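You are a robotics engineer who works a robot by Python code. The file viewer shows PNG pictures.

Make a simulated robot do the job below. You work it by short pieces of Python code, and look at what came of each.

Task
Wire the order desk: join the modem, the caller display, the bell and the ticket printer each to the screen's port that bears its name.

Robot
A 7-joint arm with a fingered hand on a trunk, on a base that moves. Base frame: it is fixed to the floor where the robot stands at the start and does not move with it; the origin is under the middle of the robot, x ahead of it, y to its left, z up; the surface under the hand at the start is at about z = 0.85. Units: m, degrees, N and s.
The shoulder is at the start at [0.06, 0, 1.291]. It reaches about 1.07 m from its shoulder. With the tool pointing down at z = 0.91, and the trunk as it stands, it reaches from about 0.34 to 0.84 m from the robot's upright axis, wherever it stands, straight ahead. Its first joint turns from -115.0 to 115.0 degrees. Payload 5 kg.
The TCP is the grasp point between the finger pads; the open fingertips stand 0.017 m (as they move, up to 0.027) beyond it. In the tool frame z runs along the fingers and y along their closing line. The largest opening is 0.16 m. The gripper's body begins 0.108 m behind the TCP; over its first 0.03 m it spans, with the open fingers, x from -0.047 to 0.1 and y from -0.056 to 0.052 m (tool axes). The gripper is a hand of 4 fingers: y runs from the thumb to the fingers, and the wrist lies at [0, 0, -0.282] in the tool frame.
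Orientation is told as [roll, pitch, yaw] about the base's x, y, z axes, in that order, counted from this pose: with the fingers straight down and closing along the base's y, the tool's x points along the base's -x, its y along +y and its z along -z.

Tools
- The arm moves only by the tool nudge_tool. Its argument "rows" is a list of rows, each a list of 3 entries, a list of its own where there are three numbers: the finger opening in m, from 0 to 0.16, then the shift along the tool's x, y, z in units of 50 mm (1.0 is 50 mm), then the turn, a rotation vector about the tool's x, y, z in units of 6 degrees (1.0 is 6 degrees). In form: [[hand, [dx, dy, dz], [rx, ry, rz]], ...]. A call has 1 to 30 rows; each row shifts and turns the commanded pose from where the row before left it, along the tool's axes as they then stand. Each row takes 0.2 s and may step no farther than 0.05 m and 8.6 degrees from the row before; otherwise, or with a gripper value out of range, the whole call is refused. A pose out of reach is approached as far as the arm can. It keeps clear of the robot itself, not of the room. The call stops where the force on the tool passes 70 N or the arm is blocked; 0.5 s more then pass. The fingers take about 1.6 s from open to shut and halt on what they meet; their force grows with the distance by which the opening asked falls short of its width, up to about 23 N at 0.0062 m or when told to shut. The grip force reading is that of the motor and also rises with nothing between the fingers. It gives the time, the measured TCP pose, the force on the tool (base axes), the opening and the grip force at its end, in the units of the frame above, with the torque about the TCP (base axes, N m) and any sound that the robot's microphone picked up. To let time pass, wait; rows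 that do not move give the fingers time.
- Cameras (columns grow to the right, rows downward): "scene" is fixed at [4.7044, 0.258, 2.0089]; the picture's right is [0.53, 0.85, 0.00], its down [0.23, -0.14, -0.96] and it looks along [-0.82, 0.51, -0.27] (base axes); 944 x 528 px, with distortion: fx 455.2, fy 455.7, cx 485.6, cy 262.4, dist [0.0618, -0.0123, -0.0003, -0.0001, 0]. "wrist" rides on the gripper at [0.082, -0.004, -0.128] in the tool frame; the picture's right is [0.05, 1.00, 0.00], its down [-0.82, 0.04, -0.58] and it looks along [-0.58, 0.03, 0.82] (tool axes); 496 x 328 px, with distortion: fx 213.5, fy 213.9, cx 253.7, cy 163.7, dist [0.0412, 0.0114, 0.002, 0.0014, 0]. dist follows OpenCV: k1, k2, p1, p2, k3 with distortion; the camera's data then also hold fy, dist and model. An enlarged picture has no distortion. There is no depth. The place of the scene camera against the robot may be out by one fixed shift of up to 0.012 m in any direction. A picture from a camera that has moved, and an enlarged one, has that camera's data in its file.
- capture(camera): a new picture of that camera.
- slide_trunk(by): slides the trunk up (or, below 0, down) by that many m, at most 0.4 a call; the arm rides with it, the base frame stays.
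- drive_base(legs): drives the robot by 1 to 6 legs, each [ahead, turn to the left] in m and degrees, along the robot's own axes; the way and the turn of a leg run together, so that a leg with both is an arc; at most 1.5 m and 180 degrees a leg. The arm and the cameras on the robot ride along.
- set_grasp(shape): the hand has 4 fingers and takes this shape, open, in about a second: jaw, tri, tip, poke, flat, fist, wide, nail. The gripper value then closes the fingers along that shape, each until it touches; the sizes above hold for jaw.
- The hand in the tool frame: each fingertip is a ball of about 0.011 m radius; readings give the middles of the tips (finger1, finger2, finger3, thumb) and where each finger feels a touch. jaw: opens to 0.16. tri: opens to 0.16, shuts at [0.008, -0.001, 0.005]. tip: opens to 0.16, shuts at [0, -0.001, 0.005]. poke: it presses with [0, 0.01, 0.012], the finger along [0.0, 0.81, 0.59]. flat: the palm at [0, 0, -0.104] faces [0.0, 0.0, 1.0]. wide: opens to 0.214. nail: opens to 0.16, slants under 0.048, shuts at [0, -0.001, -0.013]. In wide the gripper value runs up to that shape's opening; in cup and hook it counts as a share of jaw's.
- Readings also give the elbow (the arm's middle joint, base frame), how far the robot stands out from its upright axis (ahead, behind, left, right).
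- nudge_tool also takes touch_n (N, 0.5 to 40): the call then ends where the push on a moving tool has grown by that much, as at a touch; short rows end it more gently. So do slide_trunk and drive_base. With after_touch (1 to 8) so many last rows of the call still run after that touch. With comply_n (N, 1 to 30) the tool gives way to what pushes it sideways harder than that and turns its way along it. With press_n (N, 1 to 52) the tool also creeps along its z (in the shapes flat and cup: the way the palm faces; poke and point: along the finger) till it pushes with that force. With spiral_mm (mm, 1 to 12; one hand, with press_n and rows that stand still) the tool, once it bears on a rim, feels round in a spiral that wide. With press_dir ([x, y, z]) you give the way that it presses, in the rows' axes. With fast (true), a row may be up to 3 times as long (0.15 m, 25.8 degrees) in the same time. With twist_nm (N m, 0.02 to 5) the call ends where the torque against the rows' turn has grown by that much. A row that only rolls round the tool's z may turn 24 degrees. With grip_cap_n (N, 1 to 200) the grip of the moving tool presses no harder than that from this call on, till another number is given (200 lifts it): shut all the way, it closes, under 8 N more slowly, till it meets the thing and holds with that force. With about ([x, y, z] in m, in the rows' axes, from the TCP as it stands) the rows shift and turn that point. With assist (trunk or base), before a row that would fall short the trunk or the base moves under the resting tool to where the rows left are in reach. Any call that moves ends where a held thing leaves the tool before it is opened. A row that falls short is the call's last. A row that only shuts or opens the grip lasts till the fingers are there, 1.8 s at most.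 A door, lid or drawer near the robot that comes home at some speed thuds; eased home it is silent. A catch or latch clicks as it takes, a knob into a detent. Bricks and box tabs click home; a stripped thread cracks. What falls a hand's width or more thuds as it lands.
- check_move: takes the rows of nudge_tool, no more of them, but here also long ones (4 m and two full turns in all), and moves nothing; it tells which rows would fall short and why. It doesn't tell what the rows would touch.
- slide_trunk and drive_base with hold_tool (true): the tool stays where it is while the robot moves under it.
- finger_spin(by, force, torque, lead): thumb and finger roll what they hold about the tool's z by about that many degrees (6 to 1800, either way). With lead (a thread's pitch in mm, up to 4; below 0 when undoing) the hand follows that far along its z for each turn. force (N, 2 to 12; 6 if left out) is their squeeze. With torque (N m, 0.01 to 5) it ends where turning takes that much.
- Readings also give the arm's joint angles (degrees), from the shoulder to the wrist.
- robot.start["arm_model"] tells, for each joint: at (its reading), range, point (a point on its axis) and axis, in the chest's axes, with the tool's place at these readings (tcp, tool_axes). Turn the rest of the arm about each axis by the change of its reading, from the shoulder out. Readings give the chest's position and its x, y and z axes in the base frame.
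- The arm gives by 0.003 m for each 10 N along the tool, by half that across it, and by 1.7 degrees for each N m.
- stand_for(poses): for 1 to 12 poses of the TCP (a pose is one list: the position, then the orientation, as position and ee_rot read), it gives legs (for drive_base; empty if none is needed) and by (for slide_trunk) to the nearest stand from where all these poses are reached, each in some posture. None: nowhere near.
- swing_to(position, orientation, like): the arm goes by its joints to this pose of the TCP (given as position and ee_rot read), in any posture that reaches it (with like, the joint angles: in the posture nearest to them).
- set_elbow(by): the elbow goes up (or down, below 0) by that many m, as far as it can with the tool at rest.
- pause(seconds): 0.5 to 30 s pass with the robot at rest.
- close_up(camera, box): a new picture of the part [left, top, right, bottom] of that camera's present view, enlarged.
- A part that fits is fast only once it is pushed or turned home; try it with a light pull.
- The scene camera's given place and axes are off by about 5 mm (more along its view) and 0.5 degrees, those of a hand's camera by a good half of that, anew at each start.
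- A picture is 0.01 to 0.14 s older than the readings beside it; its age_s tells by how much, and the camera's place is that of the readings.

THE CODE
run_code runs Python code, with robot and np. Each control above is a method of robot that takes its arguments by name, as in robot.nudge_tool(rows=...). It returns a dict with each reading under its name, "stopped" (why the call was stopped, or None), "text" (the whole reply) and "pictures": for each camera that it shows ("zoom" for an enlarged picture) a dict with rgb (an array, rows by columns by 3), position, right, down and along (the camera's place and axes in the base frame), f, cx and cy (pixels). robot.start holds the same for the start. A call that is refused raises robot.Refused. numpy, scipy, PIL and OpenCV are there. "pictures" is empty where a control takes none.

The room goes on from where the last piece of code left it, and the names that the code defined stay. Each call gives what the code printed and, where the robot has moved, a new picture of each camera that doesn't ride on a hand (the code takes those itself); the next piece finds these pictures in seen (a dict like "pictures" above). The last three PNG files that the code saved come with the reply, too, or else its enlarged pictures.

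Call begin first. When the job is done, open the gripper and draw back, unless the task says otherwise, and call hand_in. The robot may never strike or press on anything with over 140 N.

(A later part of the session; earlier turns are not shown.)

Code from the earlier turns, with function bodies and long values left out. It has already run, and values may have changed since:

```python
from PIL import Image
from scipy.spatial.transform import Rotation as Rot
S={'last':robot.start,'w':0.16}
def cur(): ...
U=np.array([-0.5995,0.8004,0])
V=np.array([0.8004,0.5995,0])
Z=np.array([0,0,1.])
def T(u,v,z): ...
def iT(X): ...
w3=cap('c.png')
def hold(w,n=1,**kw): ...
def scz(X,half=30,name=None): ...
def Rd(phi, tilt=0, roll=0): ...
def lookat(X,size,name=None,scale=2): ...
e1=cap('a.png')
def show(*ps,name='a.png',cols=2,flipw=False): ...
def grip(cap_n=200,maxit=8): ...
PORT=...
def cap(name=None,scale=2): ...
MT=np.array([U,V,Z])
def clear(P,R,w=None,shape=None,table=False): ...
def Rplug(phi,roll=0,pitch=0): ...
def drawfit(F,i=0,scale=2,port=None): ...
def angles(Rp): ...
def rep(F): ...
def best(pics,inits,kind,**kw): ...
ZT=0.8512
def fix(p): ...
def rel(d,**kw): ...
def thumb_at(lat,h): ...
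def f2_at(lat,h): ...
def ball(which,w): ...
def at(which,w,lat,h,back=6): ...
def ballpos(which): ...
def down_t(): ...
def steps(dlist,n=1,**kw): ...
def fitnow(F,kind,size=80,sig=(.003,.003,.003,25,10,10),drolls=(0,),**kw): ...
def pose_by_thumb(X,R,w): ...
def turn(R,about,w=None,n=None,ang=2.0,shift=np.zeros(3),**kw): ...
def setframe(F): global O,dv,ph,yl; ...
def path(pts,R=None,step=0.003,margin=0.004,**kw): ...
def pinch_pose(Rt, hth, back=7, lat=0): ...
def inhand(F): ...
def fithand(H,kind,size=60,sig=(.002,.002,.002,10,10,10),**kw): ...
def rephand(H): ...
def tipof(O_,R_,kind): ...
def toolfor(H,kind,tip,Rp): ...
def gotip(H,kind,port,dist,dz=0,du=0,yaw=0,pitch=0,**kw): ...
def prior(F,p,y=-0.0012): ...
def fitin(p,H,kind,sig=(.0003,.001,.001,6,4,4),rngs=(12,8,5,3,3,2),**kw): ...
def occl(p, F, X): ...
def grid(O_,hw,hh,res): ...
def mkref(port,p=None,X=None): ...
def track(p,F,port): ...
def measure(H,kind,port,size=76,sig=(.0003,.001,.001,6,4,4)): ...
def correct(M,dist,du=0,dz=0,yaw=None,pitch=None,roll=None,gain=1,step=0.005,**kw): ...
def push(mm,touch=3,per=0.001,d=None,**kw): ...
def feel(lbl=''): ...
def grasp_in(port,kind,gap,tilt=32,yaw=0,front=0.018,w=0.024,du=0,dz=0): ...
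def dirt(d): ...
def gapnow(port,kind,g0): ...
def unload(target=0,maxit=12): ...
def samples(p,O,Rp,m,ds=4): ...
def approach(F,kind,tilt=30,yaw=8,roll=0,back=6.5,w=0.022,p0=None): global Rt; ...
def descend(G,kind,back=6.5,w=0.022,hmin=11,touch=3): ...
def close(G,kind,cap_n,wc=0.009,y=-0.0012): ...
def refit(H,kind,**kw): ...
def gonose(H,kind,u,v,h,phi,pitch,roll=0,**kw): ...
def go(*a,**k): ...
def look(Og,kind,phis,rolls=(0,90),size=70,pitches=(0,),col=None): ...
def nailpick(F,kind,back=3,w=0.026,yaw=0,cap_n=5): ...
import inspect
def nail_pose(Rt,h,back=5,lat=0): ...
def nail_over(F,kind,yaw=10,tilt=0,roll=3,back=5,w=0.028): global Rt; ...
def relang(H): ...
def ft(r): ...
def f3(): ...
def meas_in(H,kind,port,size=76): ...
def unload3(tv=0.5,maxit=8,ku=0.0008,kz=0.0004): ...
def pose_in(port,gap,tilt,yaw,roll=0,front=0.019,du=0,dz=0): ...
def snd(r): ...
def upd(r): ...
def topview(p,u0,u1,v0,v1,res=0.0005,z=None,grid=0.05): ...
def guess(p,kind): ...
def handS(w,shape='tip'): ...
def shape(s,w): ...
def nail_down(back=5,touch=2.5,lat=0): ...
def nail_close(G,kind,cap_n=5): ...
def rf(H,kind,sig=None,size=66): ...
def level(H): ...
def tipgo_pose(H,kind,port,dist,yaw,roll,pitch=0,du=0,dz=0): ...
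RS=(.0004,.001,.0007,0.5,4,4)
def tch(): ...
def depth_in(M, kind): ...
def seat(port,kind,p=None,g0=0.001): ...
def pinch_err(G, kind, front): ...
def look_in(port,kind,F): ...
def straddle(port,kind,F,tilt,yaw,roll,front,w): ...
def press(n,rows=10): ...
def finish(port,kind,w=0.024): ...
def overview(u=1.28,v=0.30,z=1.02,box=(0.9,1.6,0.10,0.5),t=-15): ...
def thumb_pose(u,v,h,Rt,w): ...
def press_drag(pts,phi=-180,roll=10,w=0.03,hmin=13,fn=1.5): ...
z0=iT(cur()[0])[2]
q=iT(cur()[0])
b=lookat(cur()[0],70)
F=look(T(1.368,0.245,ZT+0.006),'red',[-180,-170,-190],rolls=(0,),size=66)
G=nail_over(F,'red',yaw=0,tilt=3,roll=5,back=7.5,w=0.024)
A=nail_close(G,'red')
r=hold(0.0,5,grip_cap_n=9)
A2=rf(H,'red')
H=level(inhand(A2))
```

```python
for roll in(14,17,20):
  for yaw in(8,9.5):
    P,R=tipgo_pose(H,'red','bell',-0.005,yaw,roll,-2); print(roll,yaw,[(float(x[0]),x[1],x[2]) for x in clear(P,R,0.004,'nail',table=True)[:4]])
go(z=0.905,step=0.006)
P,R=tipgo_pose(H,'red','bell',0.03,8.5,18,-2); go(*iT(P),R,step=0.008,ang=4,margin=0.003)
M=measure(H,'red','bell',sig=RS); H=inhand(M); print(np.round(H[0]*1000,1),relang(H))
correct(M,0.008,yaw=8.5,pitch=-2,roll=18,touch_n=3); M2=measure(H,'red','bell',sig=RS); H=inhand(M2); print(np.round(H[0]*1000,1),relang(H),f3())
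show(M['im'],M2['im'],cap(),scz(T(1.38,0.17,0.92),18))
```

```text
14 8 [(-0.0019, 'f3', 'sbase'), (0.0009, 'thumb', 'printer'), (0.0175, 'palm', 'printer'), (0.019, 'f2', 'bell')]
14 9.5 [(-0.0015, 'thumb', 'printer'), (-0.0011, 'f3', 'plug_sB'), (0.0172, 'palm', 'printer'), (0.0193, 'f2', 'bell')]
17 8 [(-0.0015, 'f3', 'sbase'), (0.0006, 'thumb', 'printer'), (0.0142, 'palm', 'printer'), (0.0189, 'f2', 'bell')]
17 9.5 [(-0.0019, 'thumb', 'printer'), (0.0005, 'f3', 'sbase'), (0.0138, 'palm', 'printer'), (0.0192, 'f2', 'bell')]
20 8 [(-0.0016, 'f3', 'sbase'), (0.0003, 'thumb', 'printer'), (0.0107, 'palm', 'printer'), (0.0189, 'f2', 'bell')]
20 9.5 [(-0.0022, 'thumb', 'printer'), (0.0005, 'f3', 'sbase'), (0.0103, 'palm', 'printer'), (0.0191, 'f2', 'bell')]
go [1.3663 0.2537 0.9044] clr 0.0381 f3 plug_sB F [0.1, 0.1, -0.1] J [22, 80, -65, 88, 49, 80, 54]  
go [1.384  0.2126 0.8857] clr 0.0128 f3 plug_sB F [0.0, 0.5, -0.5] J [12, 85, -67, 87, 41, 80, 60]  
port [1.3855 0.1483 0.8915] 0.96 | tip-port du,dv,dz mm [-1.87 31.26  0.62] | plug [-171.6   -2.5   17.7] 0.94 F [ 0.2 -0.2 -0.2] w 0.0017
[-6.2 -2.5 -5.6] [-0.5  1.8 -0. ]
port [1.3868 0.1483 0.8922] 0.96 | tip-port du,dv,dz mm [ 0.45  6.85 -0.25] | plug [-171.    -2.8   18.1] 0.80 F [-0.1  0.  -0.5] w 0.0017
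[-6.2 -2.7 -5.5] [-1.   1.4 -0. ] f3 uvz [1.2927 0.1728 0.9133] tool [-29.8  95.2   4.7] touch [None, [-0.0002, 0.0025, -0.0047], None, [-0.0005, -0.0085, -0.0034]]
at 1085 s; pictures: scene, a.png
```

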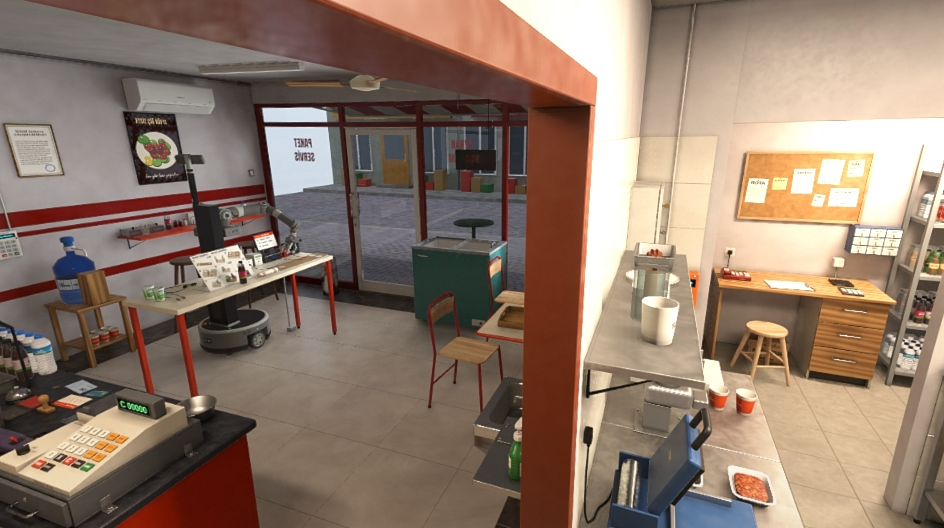

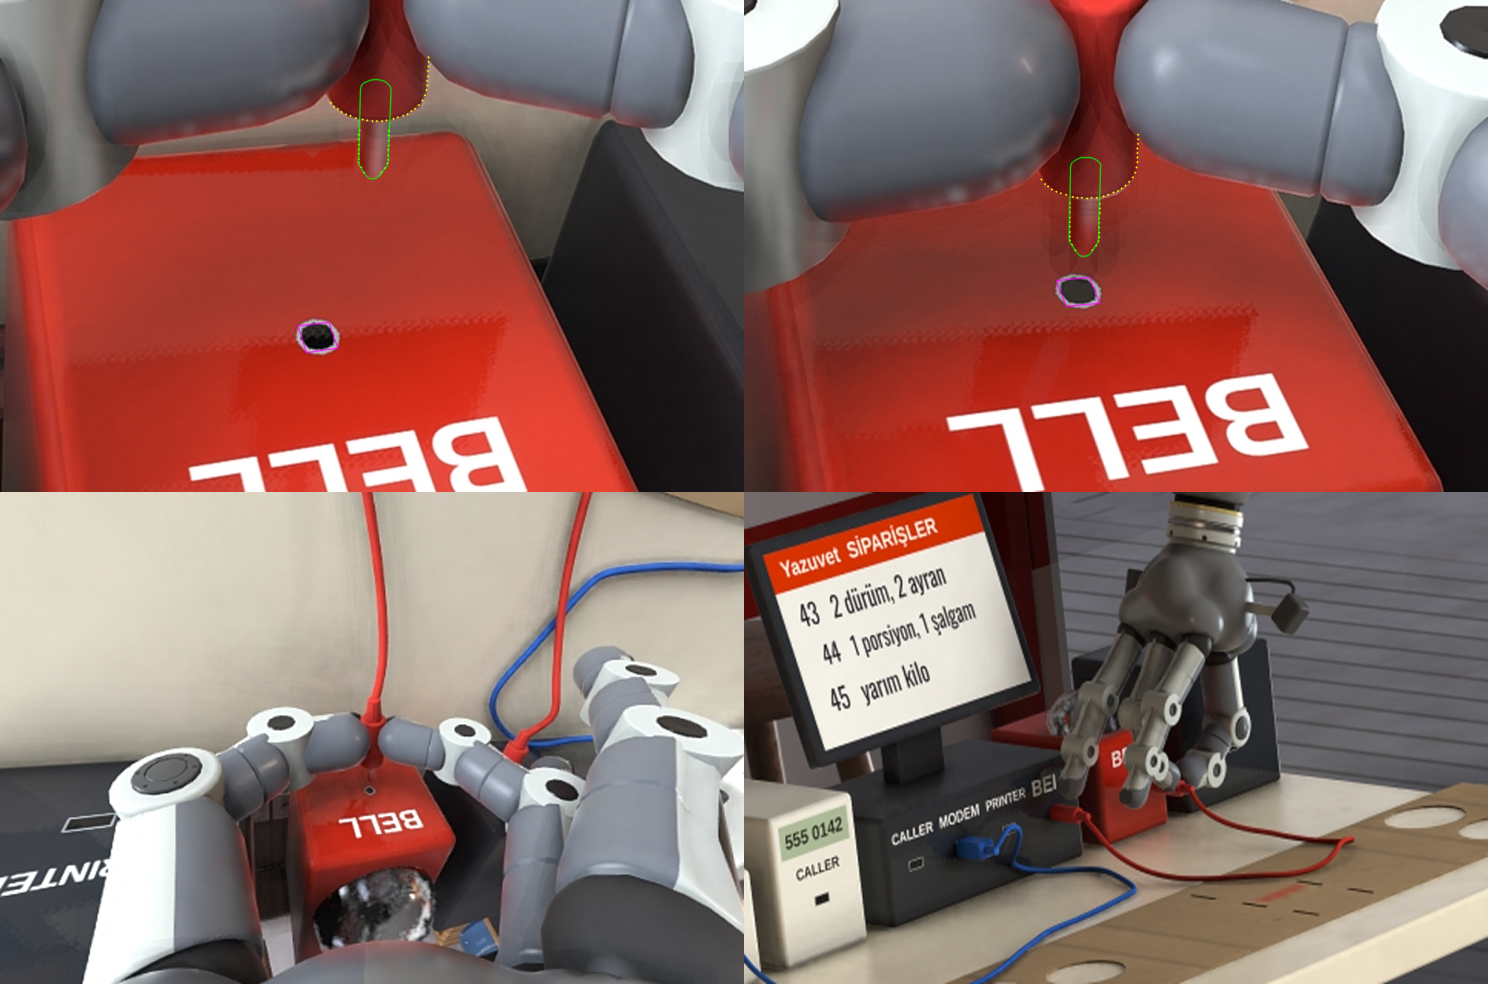

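```python
def enter(H,kind,port,M,sig,du=0,dz=0):
    correct(M,0.0025,du=du,dz=dz,touch_n=3,step=0.002); M=measure(H,kind,port,sig=sig)
    if np.hypot(M['e'][0]-du,M['e'][2]-dz)>0.0006:
        correct(M,0.002,du=du,dz=dz,step=0.002); M=measure(H,kind,port,sig=sig)
    r=push(8,3); print(tch(),np.round(MT@r['ft_torque'],2))
    M2=meas_in(H,kind,port); depth_in(M2,kind); return M,M2
def feed(H,M,kind,port,n,lat=0.0014,fw=0.0014,fmax=6):
    ims=[]
    for i in range(n):
        yv=cur()[1][:,1]; yv=yv-V*(yv@V)
        steps([(yv*lat-V*fw)/2]*2); Hn=inhand(M); M=meas_in((np.array([Hn[0][0],Hn[0][1],H[0][2]]),Hn[1]),kind,port); depth_in(M,kind); ims.append(M['im']); print('  ',tch())
        f=MT@S['last']['mean force']
        if abs(f).max()>fmax or S['last']['touch'][2]: break
    return M,ims
M,M3=enter(H,'red','bell',M2,RS)
M4,ims=feed(H,M3,'red','bell',2)
show(M['im'],M3['im'],*ims)
```

```text
port [1.3864 0.1483 0.893 ] 0.92 | tip-port du,dv,dz mm [-0.29  2.01 -1.19] | plug [-171.    -2.9   18.2] 0.70 F [ 0.2 -0.3 -0.3] w 0.002
port [1.3863 0.1483 0.8915] 0.95 | tip-port du,dv,dz mm [0.01 2.61 0.12] | plug [-171.2   -3.1   18.1] 0.75 F [-0.1  0.1 -0.2] w 0.002
push [ 0.3 -5.8  3.1] F [ 0.2  0.9 -0.6] stopped in row 8: the force on the tool  | sound: []
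[None, [-1, 3, -4], None, [-1, -8, -3]] [-0.02  0.02  0.01]
tip-port [-0.5 -3.8 -0.1] 0.97 plug [-171.4   -2.2   18.1] 0.86 inhand [-6.3 -2.6 -5.4] [-0.3  1.9  0. ] F [-0.3  0.6 -0. ] w 0.002 
  gap 9.7 depth 3.7 rayshift -0.3
tip-port [-0.8 -4.9 -0.4] 0.96 plug [-171.9   -2.5   17.6] 0.88 inhand [-6.2 -2.7 -5.2] [0.  1.4 0.6] F [ 0.6  4.1 -0.2] w 0.0021 
  gap 8.9 depth 4.5 rayshift -0.7
   [None, [1, 1, -4], None, [0, -8, -5]]
tip-port [-0.8 -5.9 -0.6] 0.95 plug [-173.7   -0.9   13.6] 0.94 inhand [-5.2 -3.4 -4.7] [2.1 2.5 4.5] F [ 1.4  3.1 -0.8] w 0.0018 
  gap 8.0 depth 5.4 rayshift -0.9
   [None, [3, 2, -5], None, [-3, -10, -3]]
at 1092 s; pictures: scene, a.png
```

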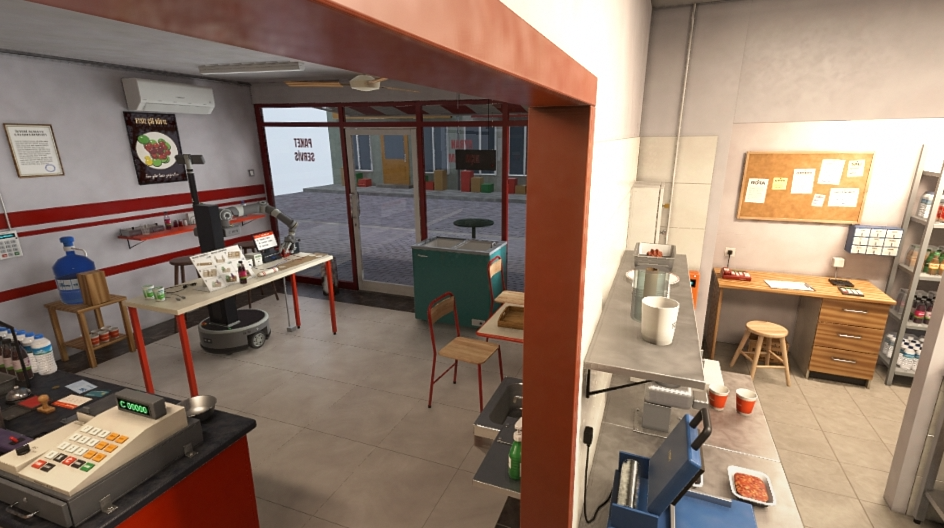

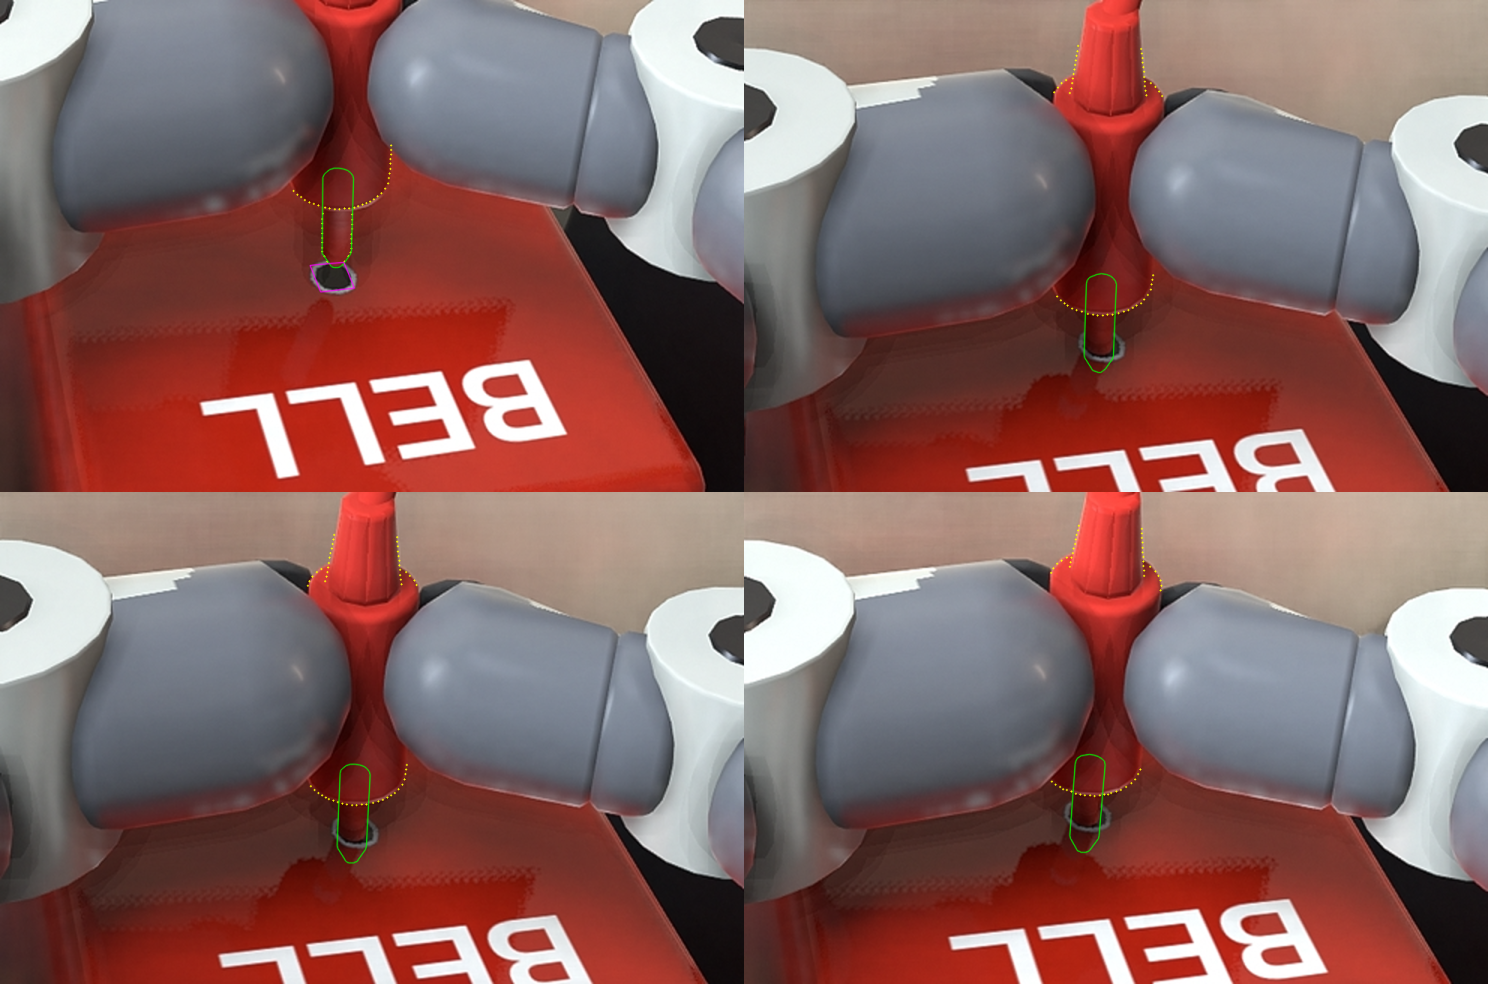

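```python
M4,ims=feed(H,M4,'red','bell',1,lat=0.0008,fw=0.0012)
unload3(2.5,maxit=3)
r=hold(0.008,5); print(ft(r),tch())
Hn=inhand(M4); M=meas_in((np.array([Hn[0][0],-0.001,H[0][2]]),Hn[1]),'red','bell'); g=depth_in(M,'red'); ims.append(M['im'])
show(*ims)
```

```text
tip-port [-0.8 -6.1 -0.7] 0.95 plug [-173.9   -0.7   11.5] 0.91 inhand [-4.7 -3.5 -5. ] [2.3 2.8 6.6] F [ 0.8  4.3 -0.2] w 0.0018 
  gap 7.8 depth 5.6 rayshift -0.9
   [None, [4, 2, -4], None, [-2, -10, -3]]
unload [1.3843 0.1741 0.888 ] [ 0.5  3.1 -0.3]
w 0.0070 g 0.2 f1 [29.4, 96.2, 2.7] f2 [-0.4, 13.7, -10.3] f3 [-30.7, 95.7, 3.3] th [0.9, -18.4, -12.8] [None, None, None, None]
Traceback (most recent call last):
  File "code158", line 4, in <module>
    Hn=inhand(M4); M=meas_in((np.array([Hn[0][0],-0.001,H[0][2]]),Hn[1]),'red','bell'); g=depth_in(M,'red'); ims.append(M['im'])
                     ~~~~~~~^^^^^^^^^^^^^^^^^^^^^^^^^^^^^^^^^^^^^^^^^^^^^^^^^^^^^^^^^^
  File "code100", line 9, in meas_in
    print('tip-port',np.round(e*1000,1),'%.2f'%s_,'plug',angles(F['R']),'%.2f'%F['score'],'inhand',np.round(Hn[0]*1000,1),relang(Hn),'F',np.round(MT@r['mean force'],1),'w',r['width'],'f3' if r['touch'] and r['touch'][2] else '')
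                                                                                                                                                                                               ~^^^^^^^^^
KeyError: 'touch'
at 1098 s; pictures: scene, 1281_zoom.png, 1287_zoom.png
```

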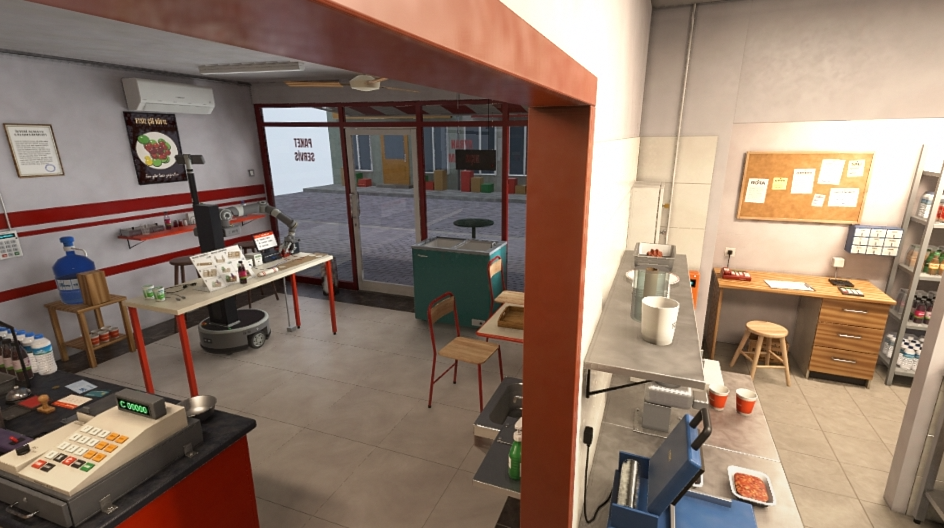

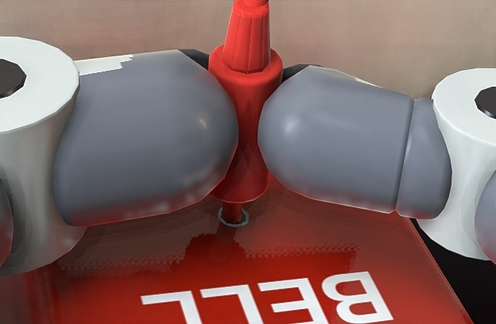

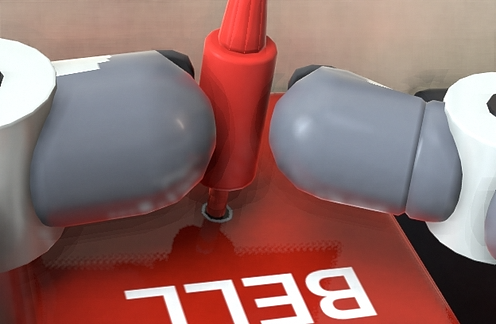

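```python
src=inspect.getsource(meas_in).replace("'f3' if r['touch'] and r['touch'][2] else ''","'f3' if tch()[2] else ''"); exec(src)
src=inspect.getsource(feed).replace("S['last']['touch'][2]","tch()[2]"); exec(src)
Hn=inhand(M4); ims=[]
for i in range(2):
    M=meas_in((np.array([-0.0035,-0.002,-0.003]),Hn[1]@Rot.from_euler('yz',[-3,-3],degrees=True).as_matrix()),'red','bell'); g=depth_in(M,'red'); ims.append(M['im']); upd(robot.pause(seconds=3))
show(*ims)
```

```text
tip-port [ 0.1 -5.1  0.1] 0.96 plug [-178.6   -5.     7. ] 0.83 inhand [-3.2 -2.7 -2.6] [ 5.8 -1.8 11.8] F [-0.1  0.2 -0.1] w 0.007 
  gap 8.4 depth 5.0 rayshift -0.3
tip-port [ 0.4 -5.2  0. ] 0.96 plug [-179.2   -4.9    8. ] 0.84 inhand [-3.2 -2.7 -2.6] [ 6.4 -1.9 10.9] F [-0.   0.3 -0.2] w 0.007 
  gap 8.4 depth 5.0 rayshift -0.2
at 1105 s; pictures: scene, a.png
```

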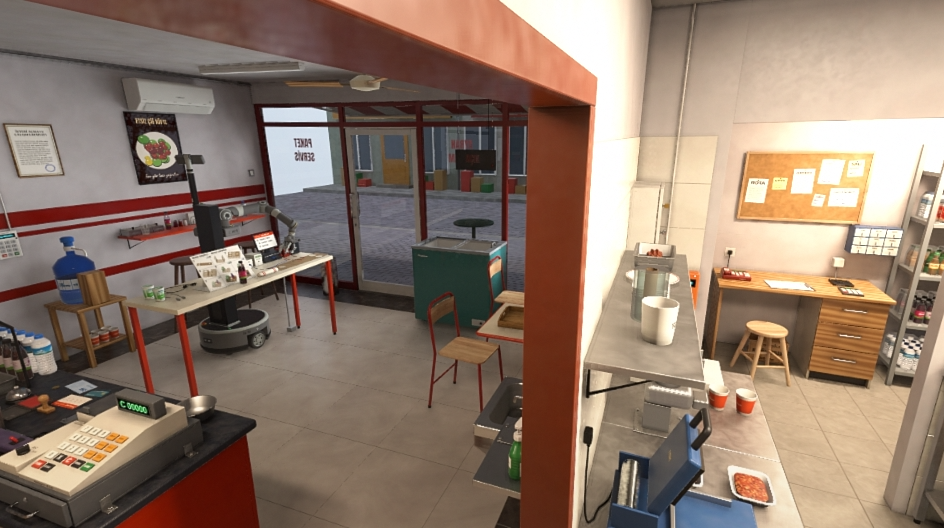

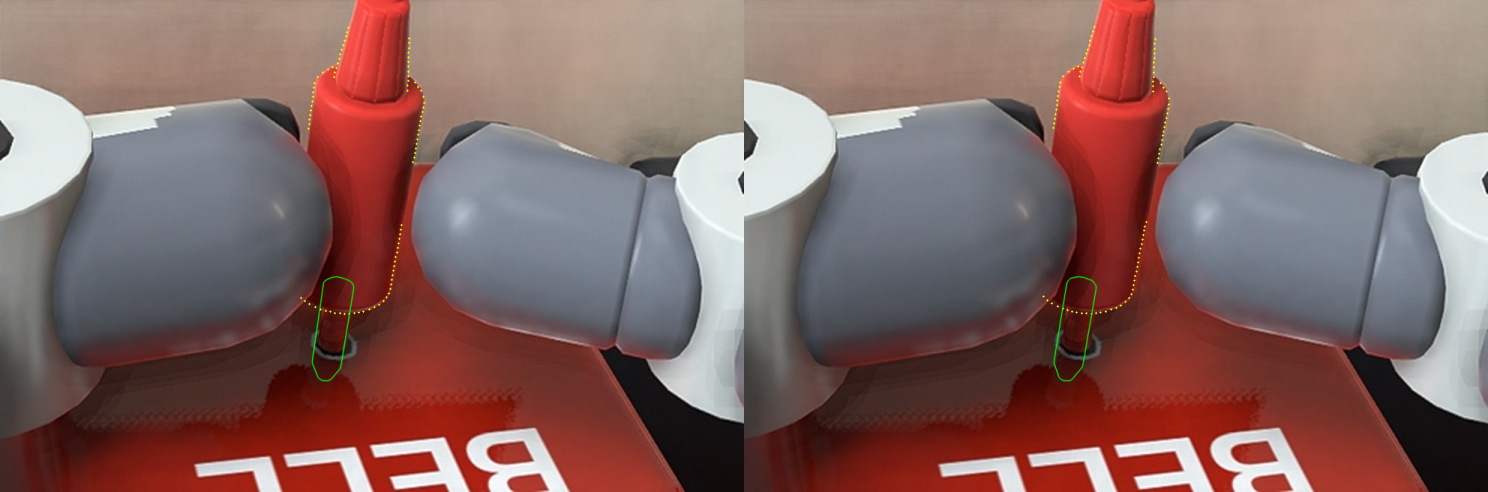

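```python
def leave_and_tip(port,kind,g0,wopen):
    r=hold(wopen,4); print(tch())
    zt=-cur()[1][:,2]
    r=steps([zt*0.004+V*0.001]*9); print(tch(),r['contact_force'])
    u=PORT[port][0]
    go(u+0.003,0.23,0.945,Rd(-180,5),margin=0.003,ang=4)
    shape('tip',0.05)
    go(u,0.212,0.925,Rd(-180,-3),w=0.05,margin=0.003); upd(robot.pause(seconds=0.5))
    return seat(port,kind,g0=g0)
F=leave_and_tip('bell','red',0.0085,0.017)
G=straddle('bell','red',F,42,3,22,0.019,0.021)
show(F['im'],G['im'],cap())
```

```text
[None, None, None, None]
[None, None, None, None] [-0.6, -0.3, 0.2]
go [1.3903 0.2306 0.945 ] clr 0.0133 thumb printer F [0.5, -0.6, -0.2] J [20, 73, -64, 93, 47, 82, 53]  
tip 0.0501
go [1.3851 0.2108 0.9224] clr 0.0226 f3 sbase F [-0.3, -0.4, 0.0] J [13, 73, -65, 103, 59, 71, 51]  
bell gap body-face mm 9.52 ray shift -2.5 [-178.    -1.3    0. ] 0.89 0.95 port [1.3857 0.1483 0.8922]
home clearance [(0.0056, 'thumb', 'bell'), (0.0062, 'f3', 'sbase'), (0.008, 'f2', 'bell')]
go [1.4004 0.1899 0.9273] clr 0.0206 f3 sbase F [0.3, 0.4, -0.5] J [44, 89, -47, 40, -11, 144, 54]  
go [1.3918 0.1814 0.9073] clr 0.0169 thumb bell F [-0.5, 0.0, -0.1] J [43, 90, -48, 43, -6, 139, 56]  
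plug [1.3863 0.1708 0.8895] [-178.1   -4.6    0.1] 0.81 0.98 ray -1.0 port [1.3854 0.1483 0.8909]
move [ -4.6  -1.5 -14.7]
plug [1.3867 0.1708 0.8892] [-178.2   -4.7    0.1] 0.84 0.98 ray -2.0 port [1.3857 0.1483 0.8906]
rest [0.6 1.  0.1] [None, None, None, None]
at 1122 s; pictures: scene, a.png
```

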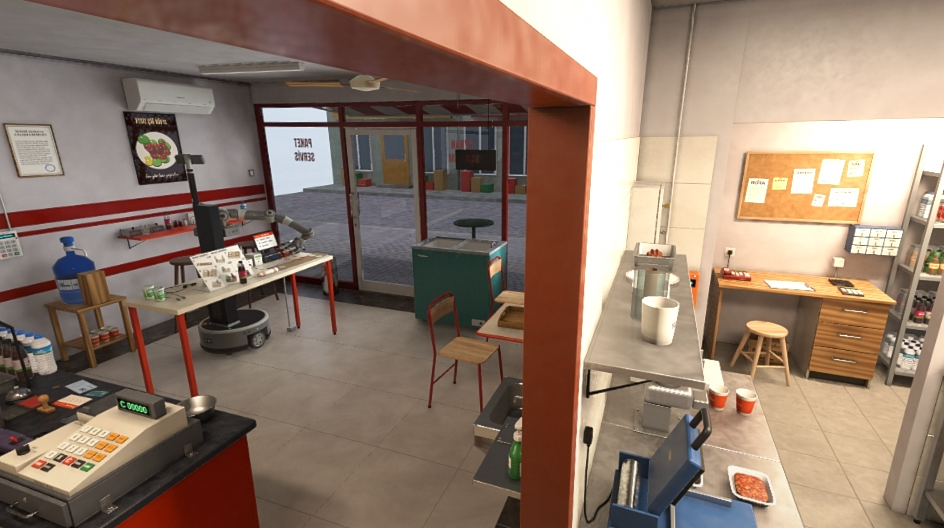

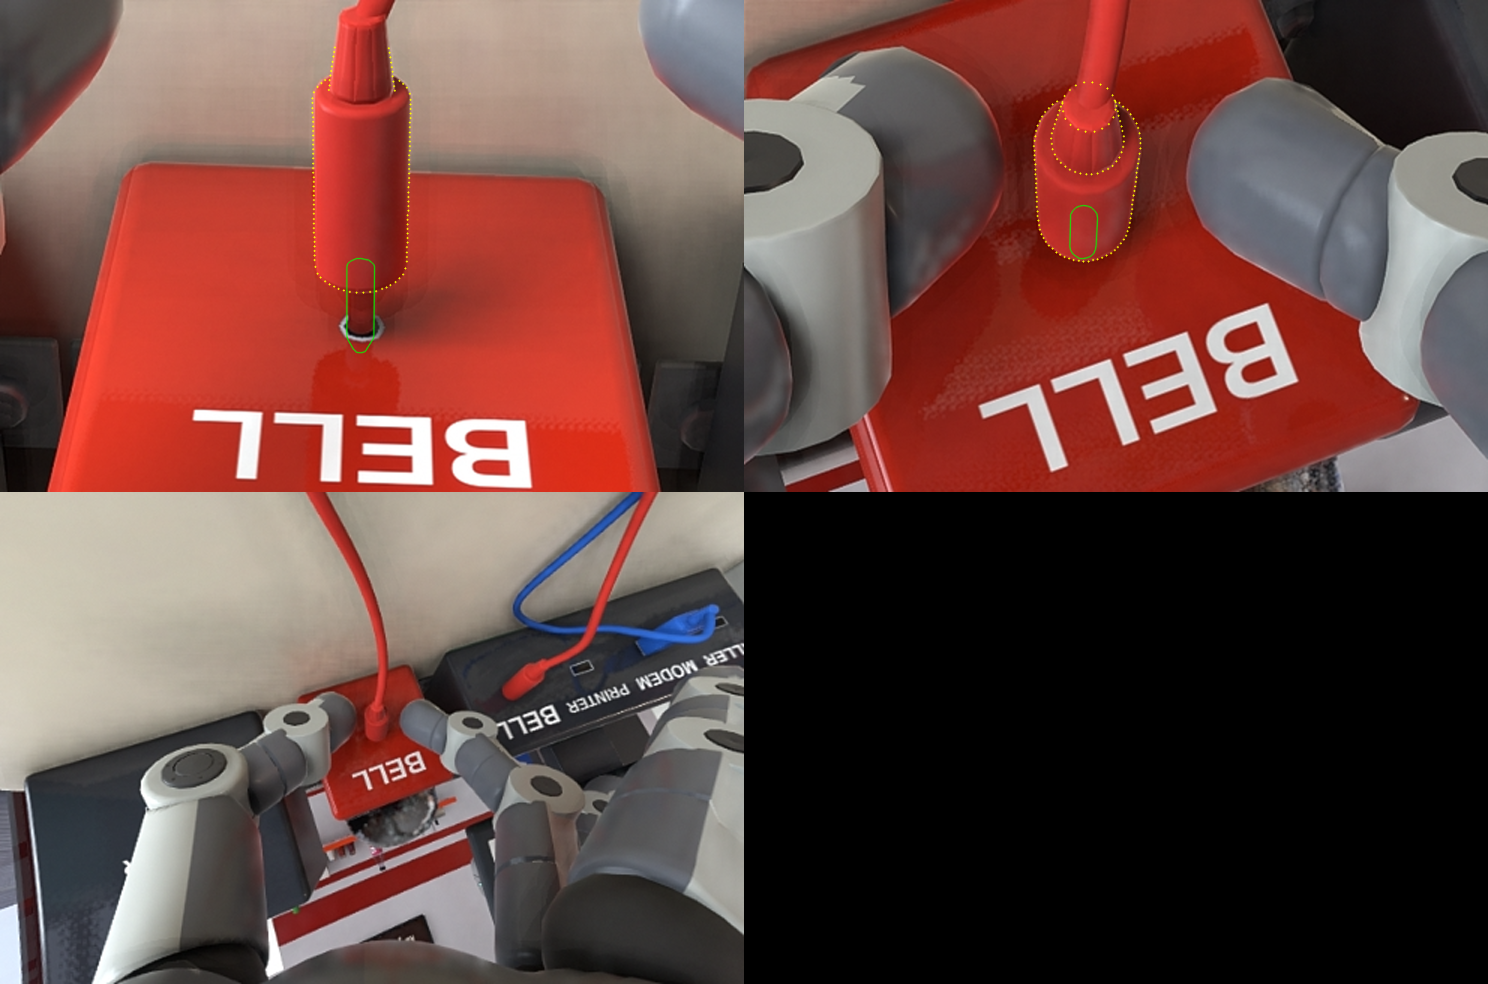

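```python
r=grip(200); print(np.round(MT@r['contact_force'],1))
steps([(-U*0.0007+Z*0.002-V*0.001)/2]*2); f=feel('straight'); v0=iT(cur()[0])[1]
r=press(10,10); a=lookat(cur()[0],76)
if not snd(r): r=press(18,10)
b=lookat(cur()[0],76); print('advance',(v0-iT(cur()[0])[1])*1000)
if snd(r):
    F=finish('bell','red',0.021); show(a,b,F['im'],cap())
else: show(a,b)
```

```text
grip 0.0072 22.6 [[0.0308, 0.0979, 0.0037], [0.0003, 0.0133, 0.0064], [-0.0304, 0.1078, -0.0014], [0.0001, -0.0155, 0.0037]] [None, [0.0003, 0.0062, 0.0058], None, [0.0, -0.0057, 0.004]]
[-1.  -0.4 -0.2]
straight TCP [1.3878 0.181  0.8951] F [ 0.5  1.6 -1.7] []
press 10 None [ 0.7  8.6 -1.7] [1.3867 0.1743 0.8947] w 0.0077 [None, [0, 6, 5], None, [0, -6, 4]] []
!! ['heard: snap']
press 18 None [ 2.2 16.4 -4.6] [1.3871 0.1707 0.8949] w 0.0078 [None, [0, 6, 5], None, [0, -6, 5]] ['heard: snap']
advance 10.319720000000142
unload [1.3876 0.1701 0.8948] [-0.3  0.2 -2.7]
unload [1.3877 0.1703 0.8944] [-1.1 -3.2 -1.1]
pull moved mm 0.2
unload [1.3876 0.1701 0.8947] [-0.2  0.6 -2.1]
unload [1.3876 0.1701 0.8944] [-0.1 -0.4 -0.5]
[None, None, None, None]
[None, None, None, None] [0.3, 0.1, 0.2]
go [1.3846 0.2078 0.9438] clr 0.021 thumb bell F [-0.6, 0.7, 0.9] J [22, 70, -60, 92, 41, 85, 53]  
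go [1.3867 0.2055 0.93  ] clr 0.0164 f3 sbase F [-0.7, 0.5, 0.5] J [10, 70, -64, 107, 62, 64, 52]  
bell gap body-face mm -0.91 ray shift -2.1 [179.8  -1.6  -0. ] 0.93 0.96 port [1.3863 0.1483 0.8936]
at 1151 s; pictures: scene, a.png
```

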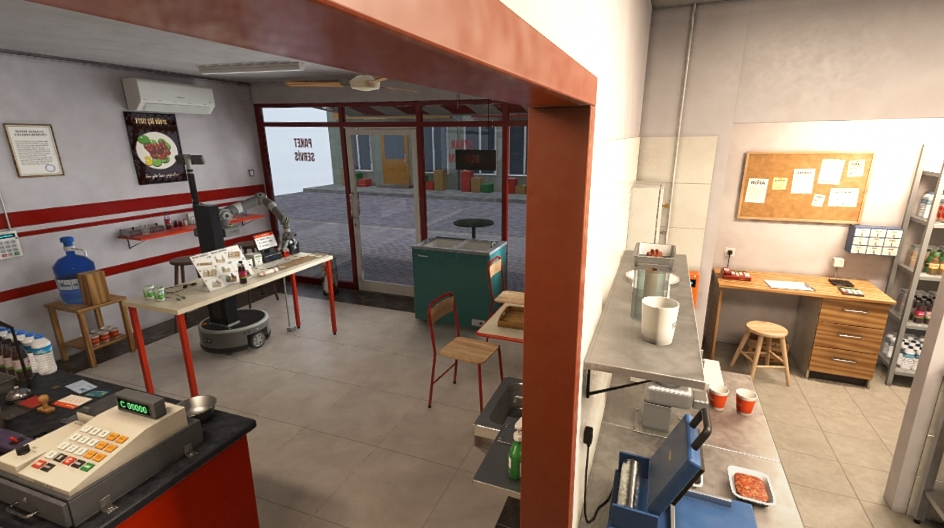

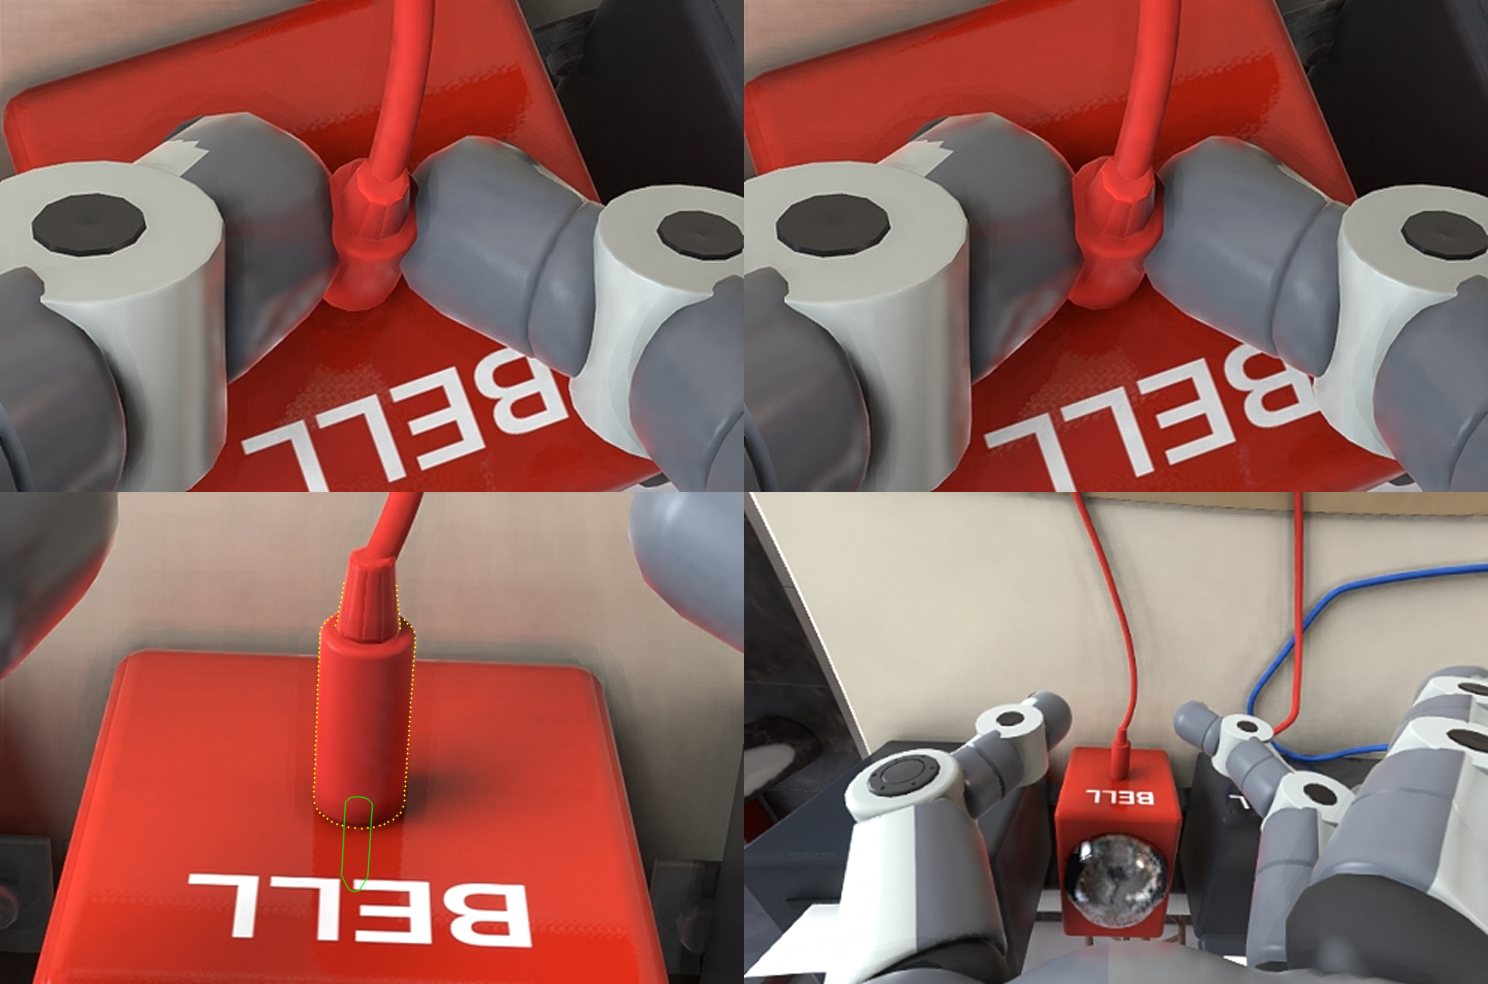

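```python
go(1.36,0.28,0.99,Rd(-180,0),w=0.03)
go(1.0,0.31,0.99)
press_drag([(0.985,0.298),(1.05,0.255),(1.075,0.215)])
b=overview(1.15,0.32,1.10,box=(0.8,1.5,0.10,0.5))
```

```text
go [1.3594 0.2808 0.9905] clr 0.0263 f3 sbase F [-0.3, 0.0, -0.3] J [24, 68, -65, 91, 43, 79, 53]  
go [1.0003 0.3091 0.9881] clr 0.1068 f1 wrap F [0.1, -0.2, 0.1] J [59, 64, -61, 96, 43, 73, 18]  
go [0.9609 0.2984 0.9292] clr 0.0446 f1 sign3 F [0.7, -0.1, -0.1] J [57, 73, -62, 98, 51, 62, 21]  
go [0.9577 0.298  0.8873] clr 0.0463 f1 sign3 F [0.3, -0.2, 0.1] J [59, 76, -59, 96, 55, 59, 21]  
h 14.6 [0.3, 0.4, 1.0] [None, None, None, None]
None [0.5, 0.5, 2.4] [1.0232 0.2547 0.8728]
None [0.3, -0.1, 1.6] [1.047  0.2151 0.8735]
go [1.15   0.3207 1.0985] clr 0.0422 f3 caller F [0.0, 1.3, -0.4] J [33, 52, -72, 108, 50, 62, 31]
at 1170 s; pictures: scene, t.png
```

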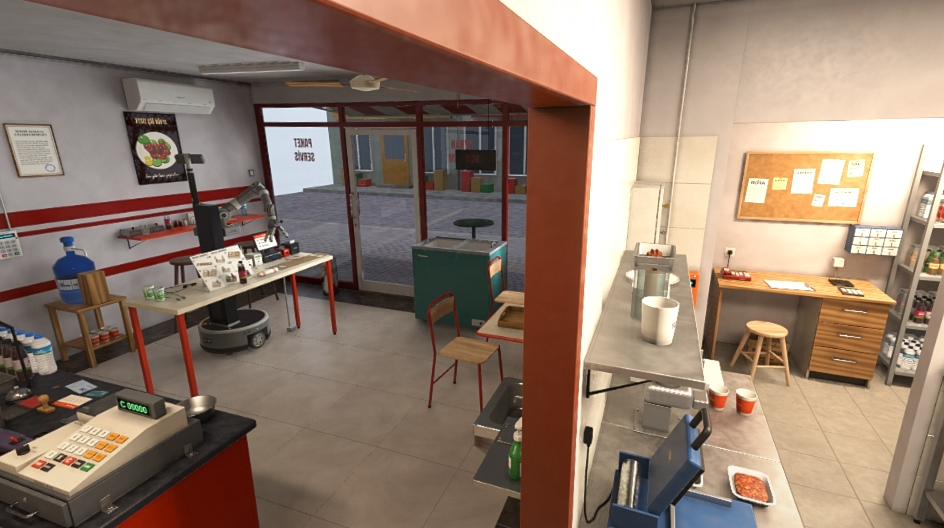

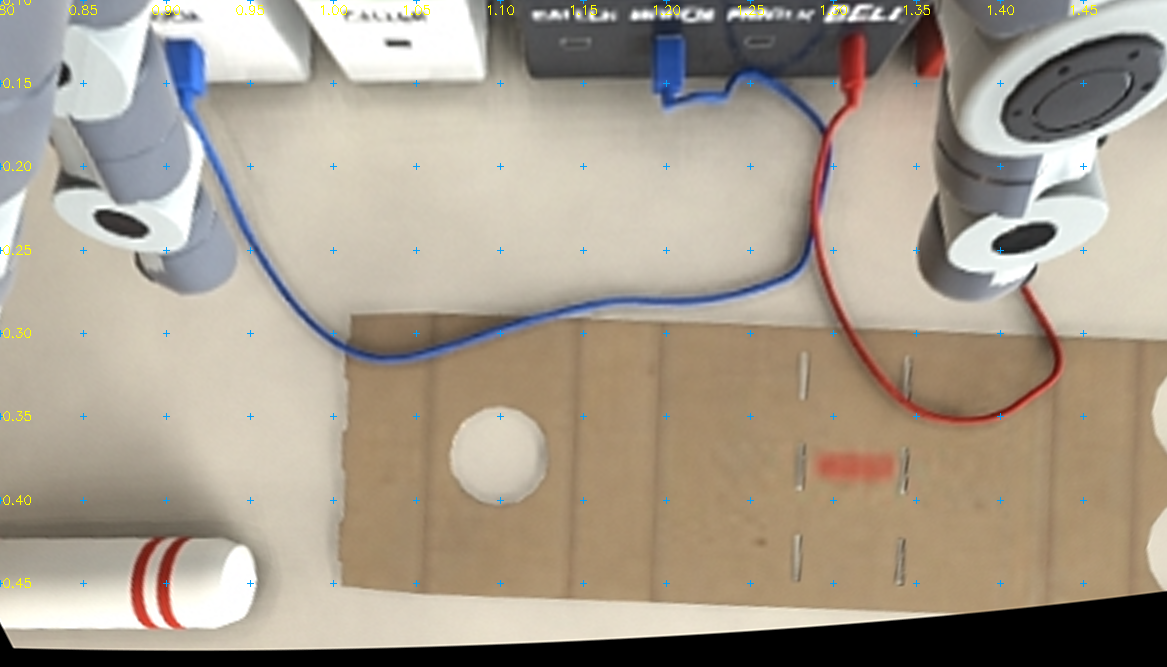

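```python
def ispic(x): return isinstance(x,dict) and 'rgb' in x and 'position' in x
L=[]
for k,v in list(globals().items()):
    if ispic(v): L.append((k,v))
    elif isinstance(v,(list,tuple)) and len(v)<12:
        for i,x in enumerate(v):
            if ispic(x): L.append(('%s[%d]'%(k,i),x))
for k,p in L: print(k,iT(np.array(p['position'])).round(2),np.asarray(p['rgb']).shape[:2],round(p['f']))
import os; print(sorted([f for f in os.listdir('.') if f.endswith('png')],key=os.path.getmtime)[:60])
```

```text
p [1.39 0.33 0.98] (324, 496) 352
w0 [0.46 0.06 1.35] (328, 496) 214
sc [-2.01  3.59  2.01] (528, 944) 455
w1 [0.47 0.06 1.53] (328, 496) 214
w2 [0.68 0.17 1.53] (328, 496) 214
w3 [0.96 0.17 1.53] (328, 496) 214
w4 [ 0.25 -0.18  1.53] (328, 496) 214
w5 [ 0.19 -0.4   1.52] (328, 496) 214
z1 [-2.01  3.59  2.01] (523, 944) 962
pp [0.96 0.17 1.53] (328, 496) 214
a [1.41 0.32 0.93] (324, 496) 914
b [1.15 0.37 1.24] (328, 496) 214
k1 [0.47 0.01 1.14] (328, 496) 214
k1a [0.47 0.01 1.14] (324, 496) 1156
k1b [0.47 0.01 1.14] (324, 496) 1159
k2 [ 0.48 -0.07  1.1 ] (328, 496) 214
k2a [ 0.48 -0.07  1.1 ] (324, 496) 1262
k2b [ 0.48 -0.07  1.1 ] (324, 496) 1264
d0 [1.1  0.4  1.35] (328, 496) 214
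d1 [1.11 0.43 1.13] (328, 496) 214
d2 [1.17 0.43 1.03] (328, 496) 214
d2a [1.17 0.43 1.03] (324, 496) 1266
d2b [1.17 0.43 1.03] (324, 496) 1264
e1 [1.37 0.34 1.29] (328, 496) 214
e1a [1.37 0.34 1.29] (324, 496) 635
g1 [1.36 0.31 1.17] (328, 496) 214
g2 [1.36 0.31 1.08] (328, 496) 214
g3 [1.35 0.31 1.11] (328, 496) 214
h1 [0.96 0.34 1.25] (328, 496) 214
p1 [0.78 0.45 1.  ] (328, 496) 214
p2 [0.78 0.45 1.  ] (328, 496) 214
m1 [1.19 0.4  1.  ] (328, 496) 214
b0 [0.64 0.06 1.08] (328, 496) 214
b0z [0.64 0.06 1.08] (324, 496) 775
b1 [0.63 0.13 1.03] (324, 496) 633
b2 [0.63 0.13 1.  ] (324, 496) 632
b3 [1.33 0.32 1.  ] (324, 496) 632
b4 [1.32 0.32 1.  ] (324, 496) 632
q1 [1.32 0.32 1.03] (324, 496) 993
q2 [1.32 0.3  1.04] (324, 496) 998
a1 [0.94 0.26 1.07] (324, 496) 1159
a2 [1.35 0.32 1.04] (324, 496) 993
a0 [0.94 0.26 1.01] (324, 496) 869
a3 [1.   0.23 0.97] (324, 496) 995
s1 [-2.01  3.59  2.01] (523, 944) 6011
ps[0] [0.33 0.21 1.06] (324, 496) 1167
ps[1] [0.3  0.14 1.05] (324, 496) 1161
ps[2] [0.27 0.18 1.07] (324, 496) 1162
['c.png', 'b.png', 'a.png', 't.png']
at 1170 s; pictures: none, as the robot has not moved
```

```python
go(1.2,0.33,1.30,Rd(-180,-20),w=0.16); upd(robot.pause(seconds=0.5)); now=cap()
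ims=[topview(p,0.8,1.7,0.1,0.58,res=0.0008,z=ZT+0.002) for p in (w3,e1,now)]
Image.fromarray(np.vstack(ims)).save('t.png')
```

```text
go [1.2024 0.3314 1.299 ] clr 0.1843 f3 scr2 F [0.4, 0.0, -0.2] J [20, 43, -89, 96, 29, 79, 42]
at 1173 s; pictures: scene, t.png
```

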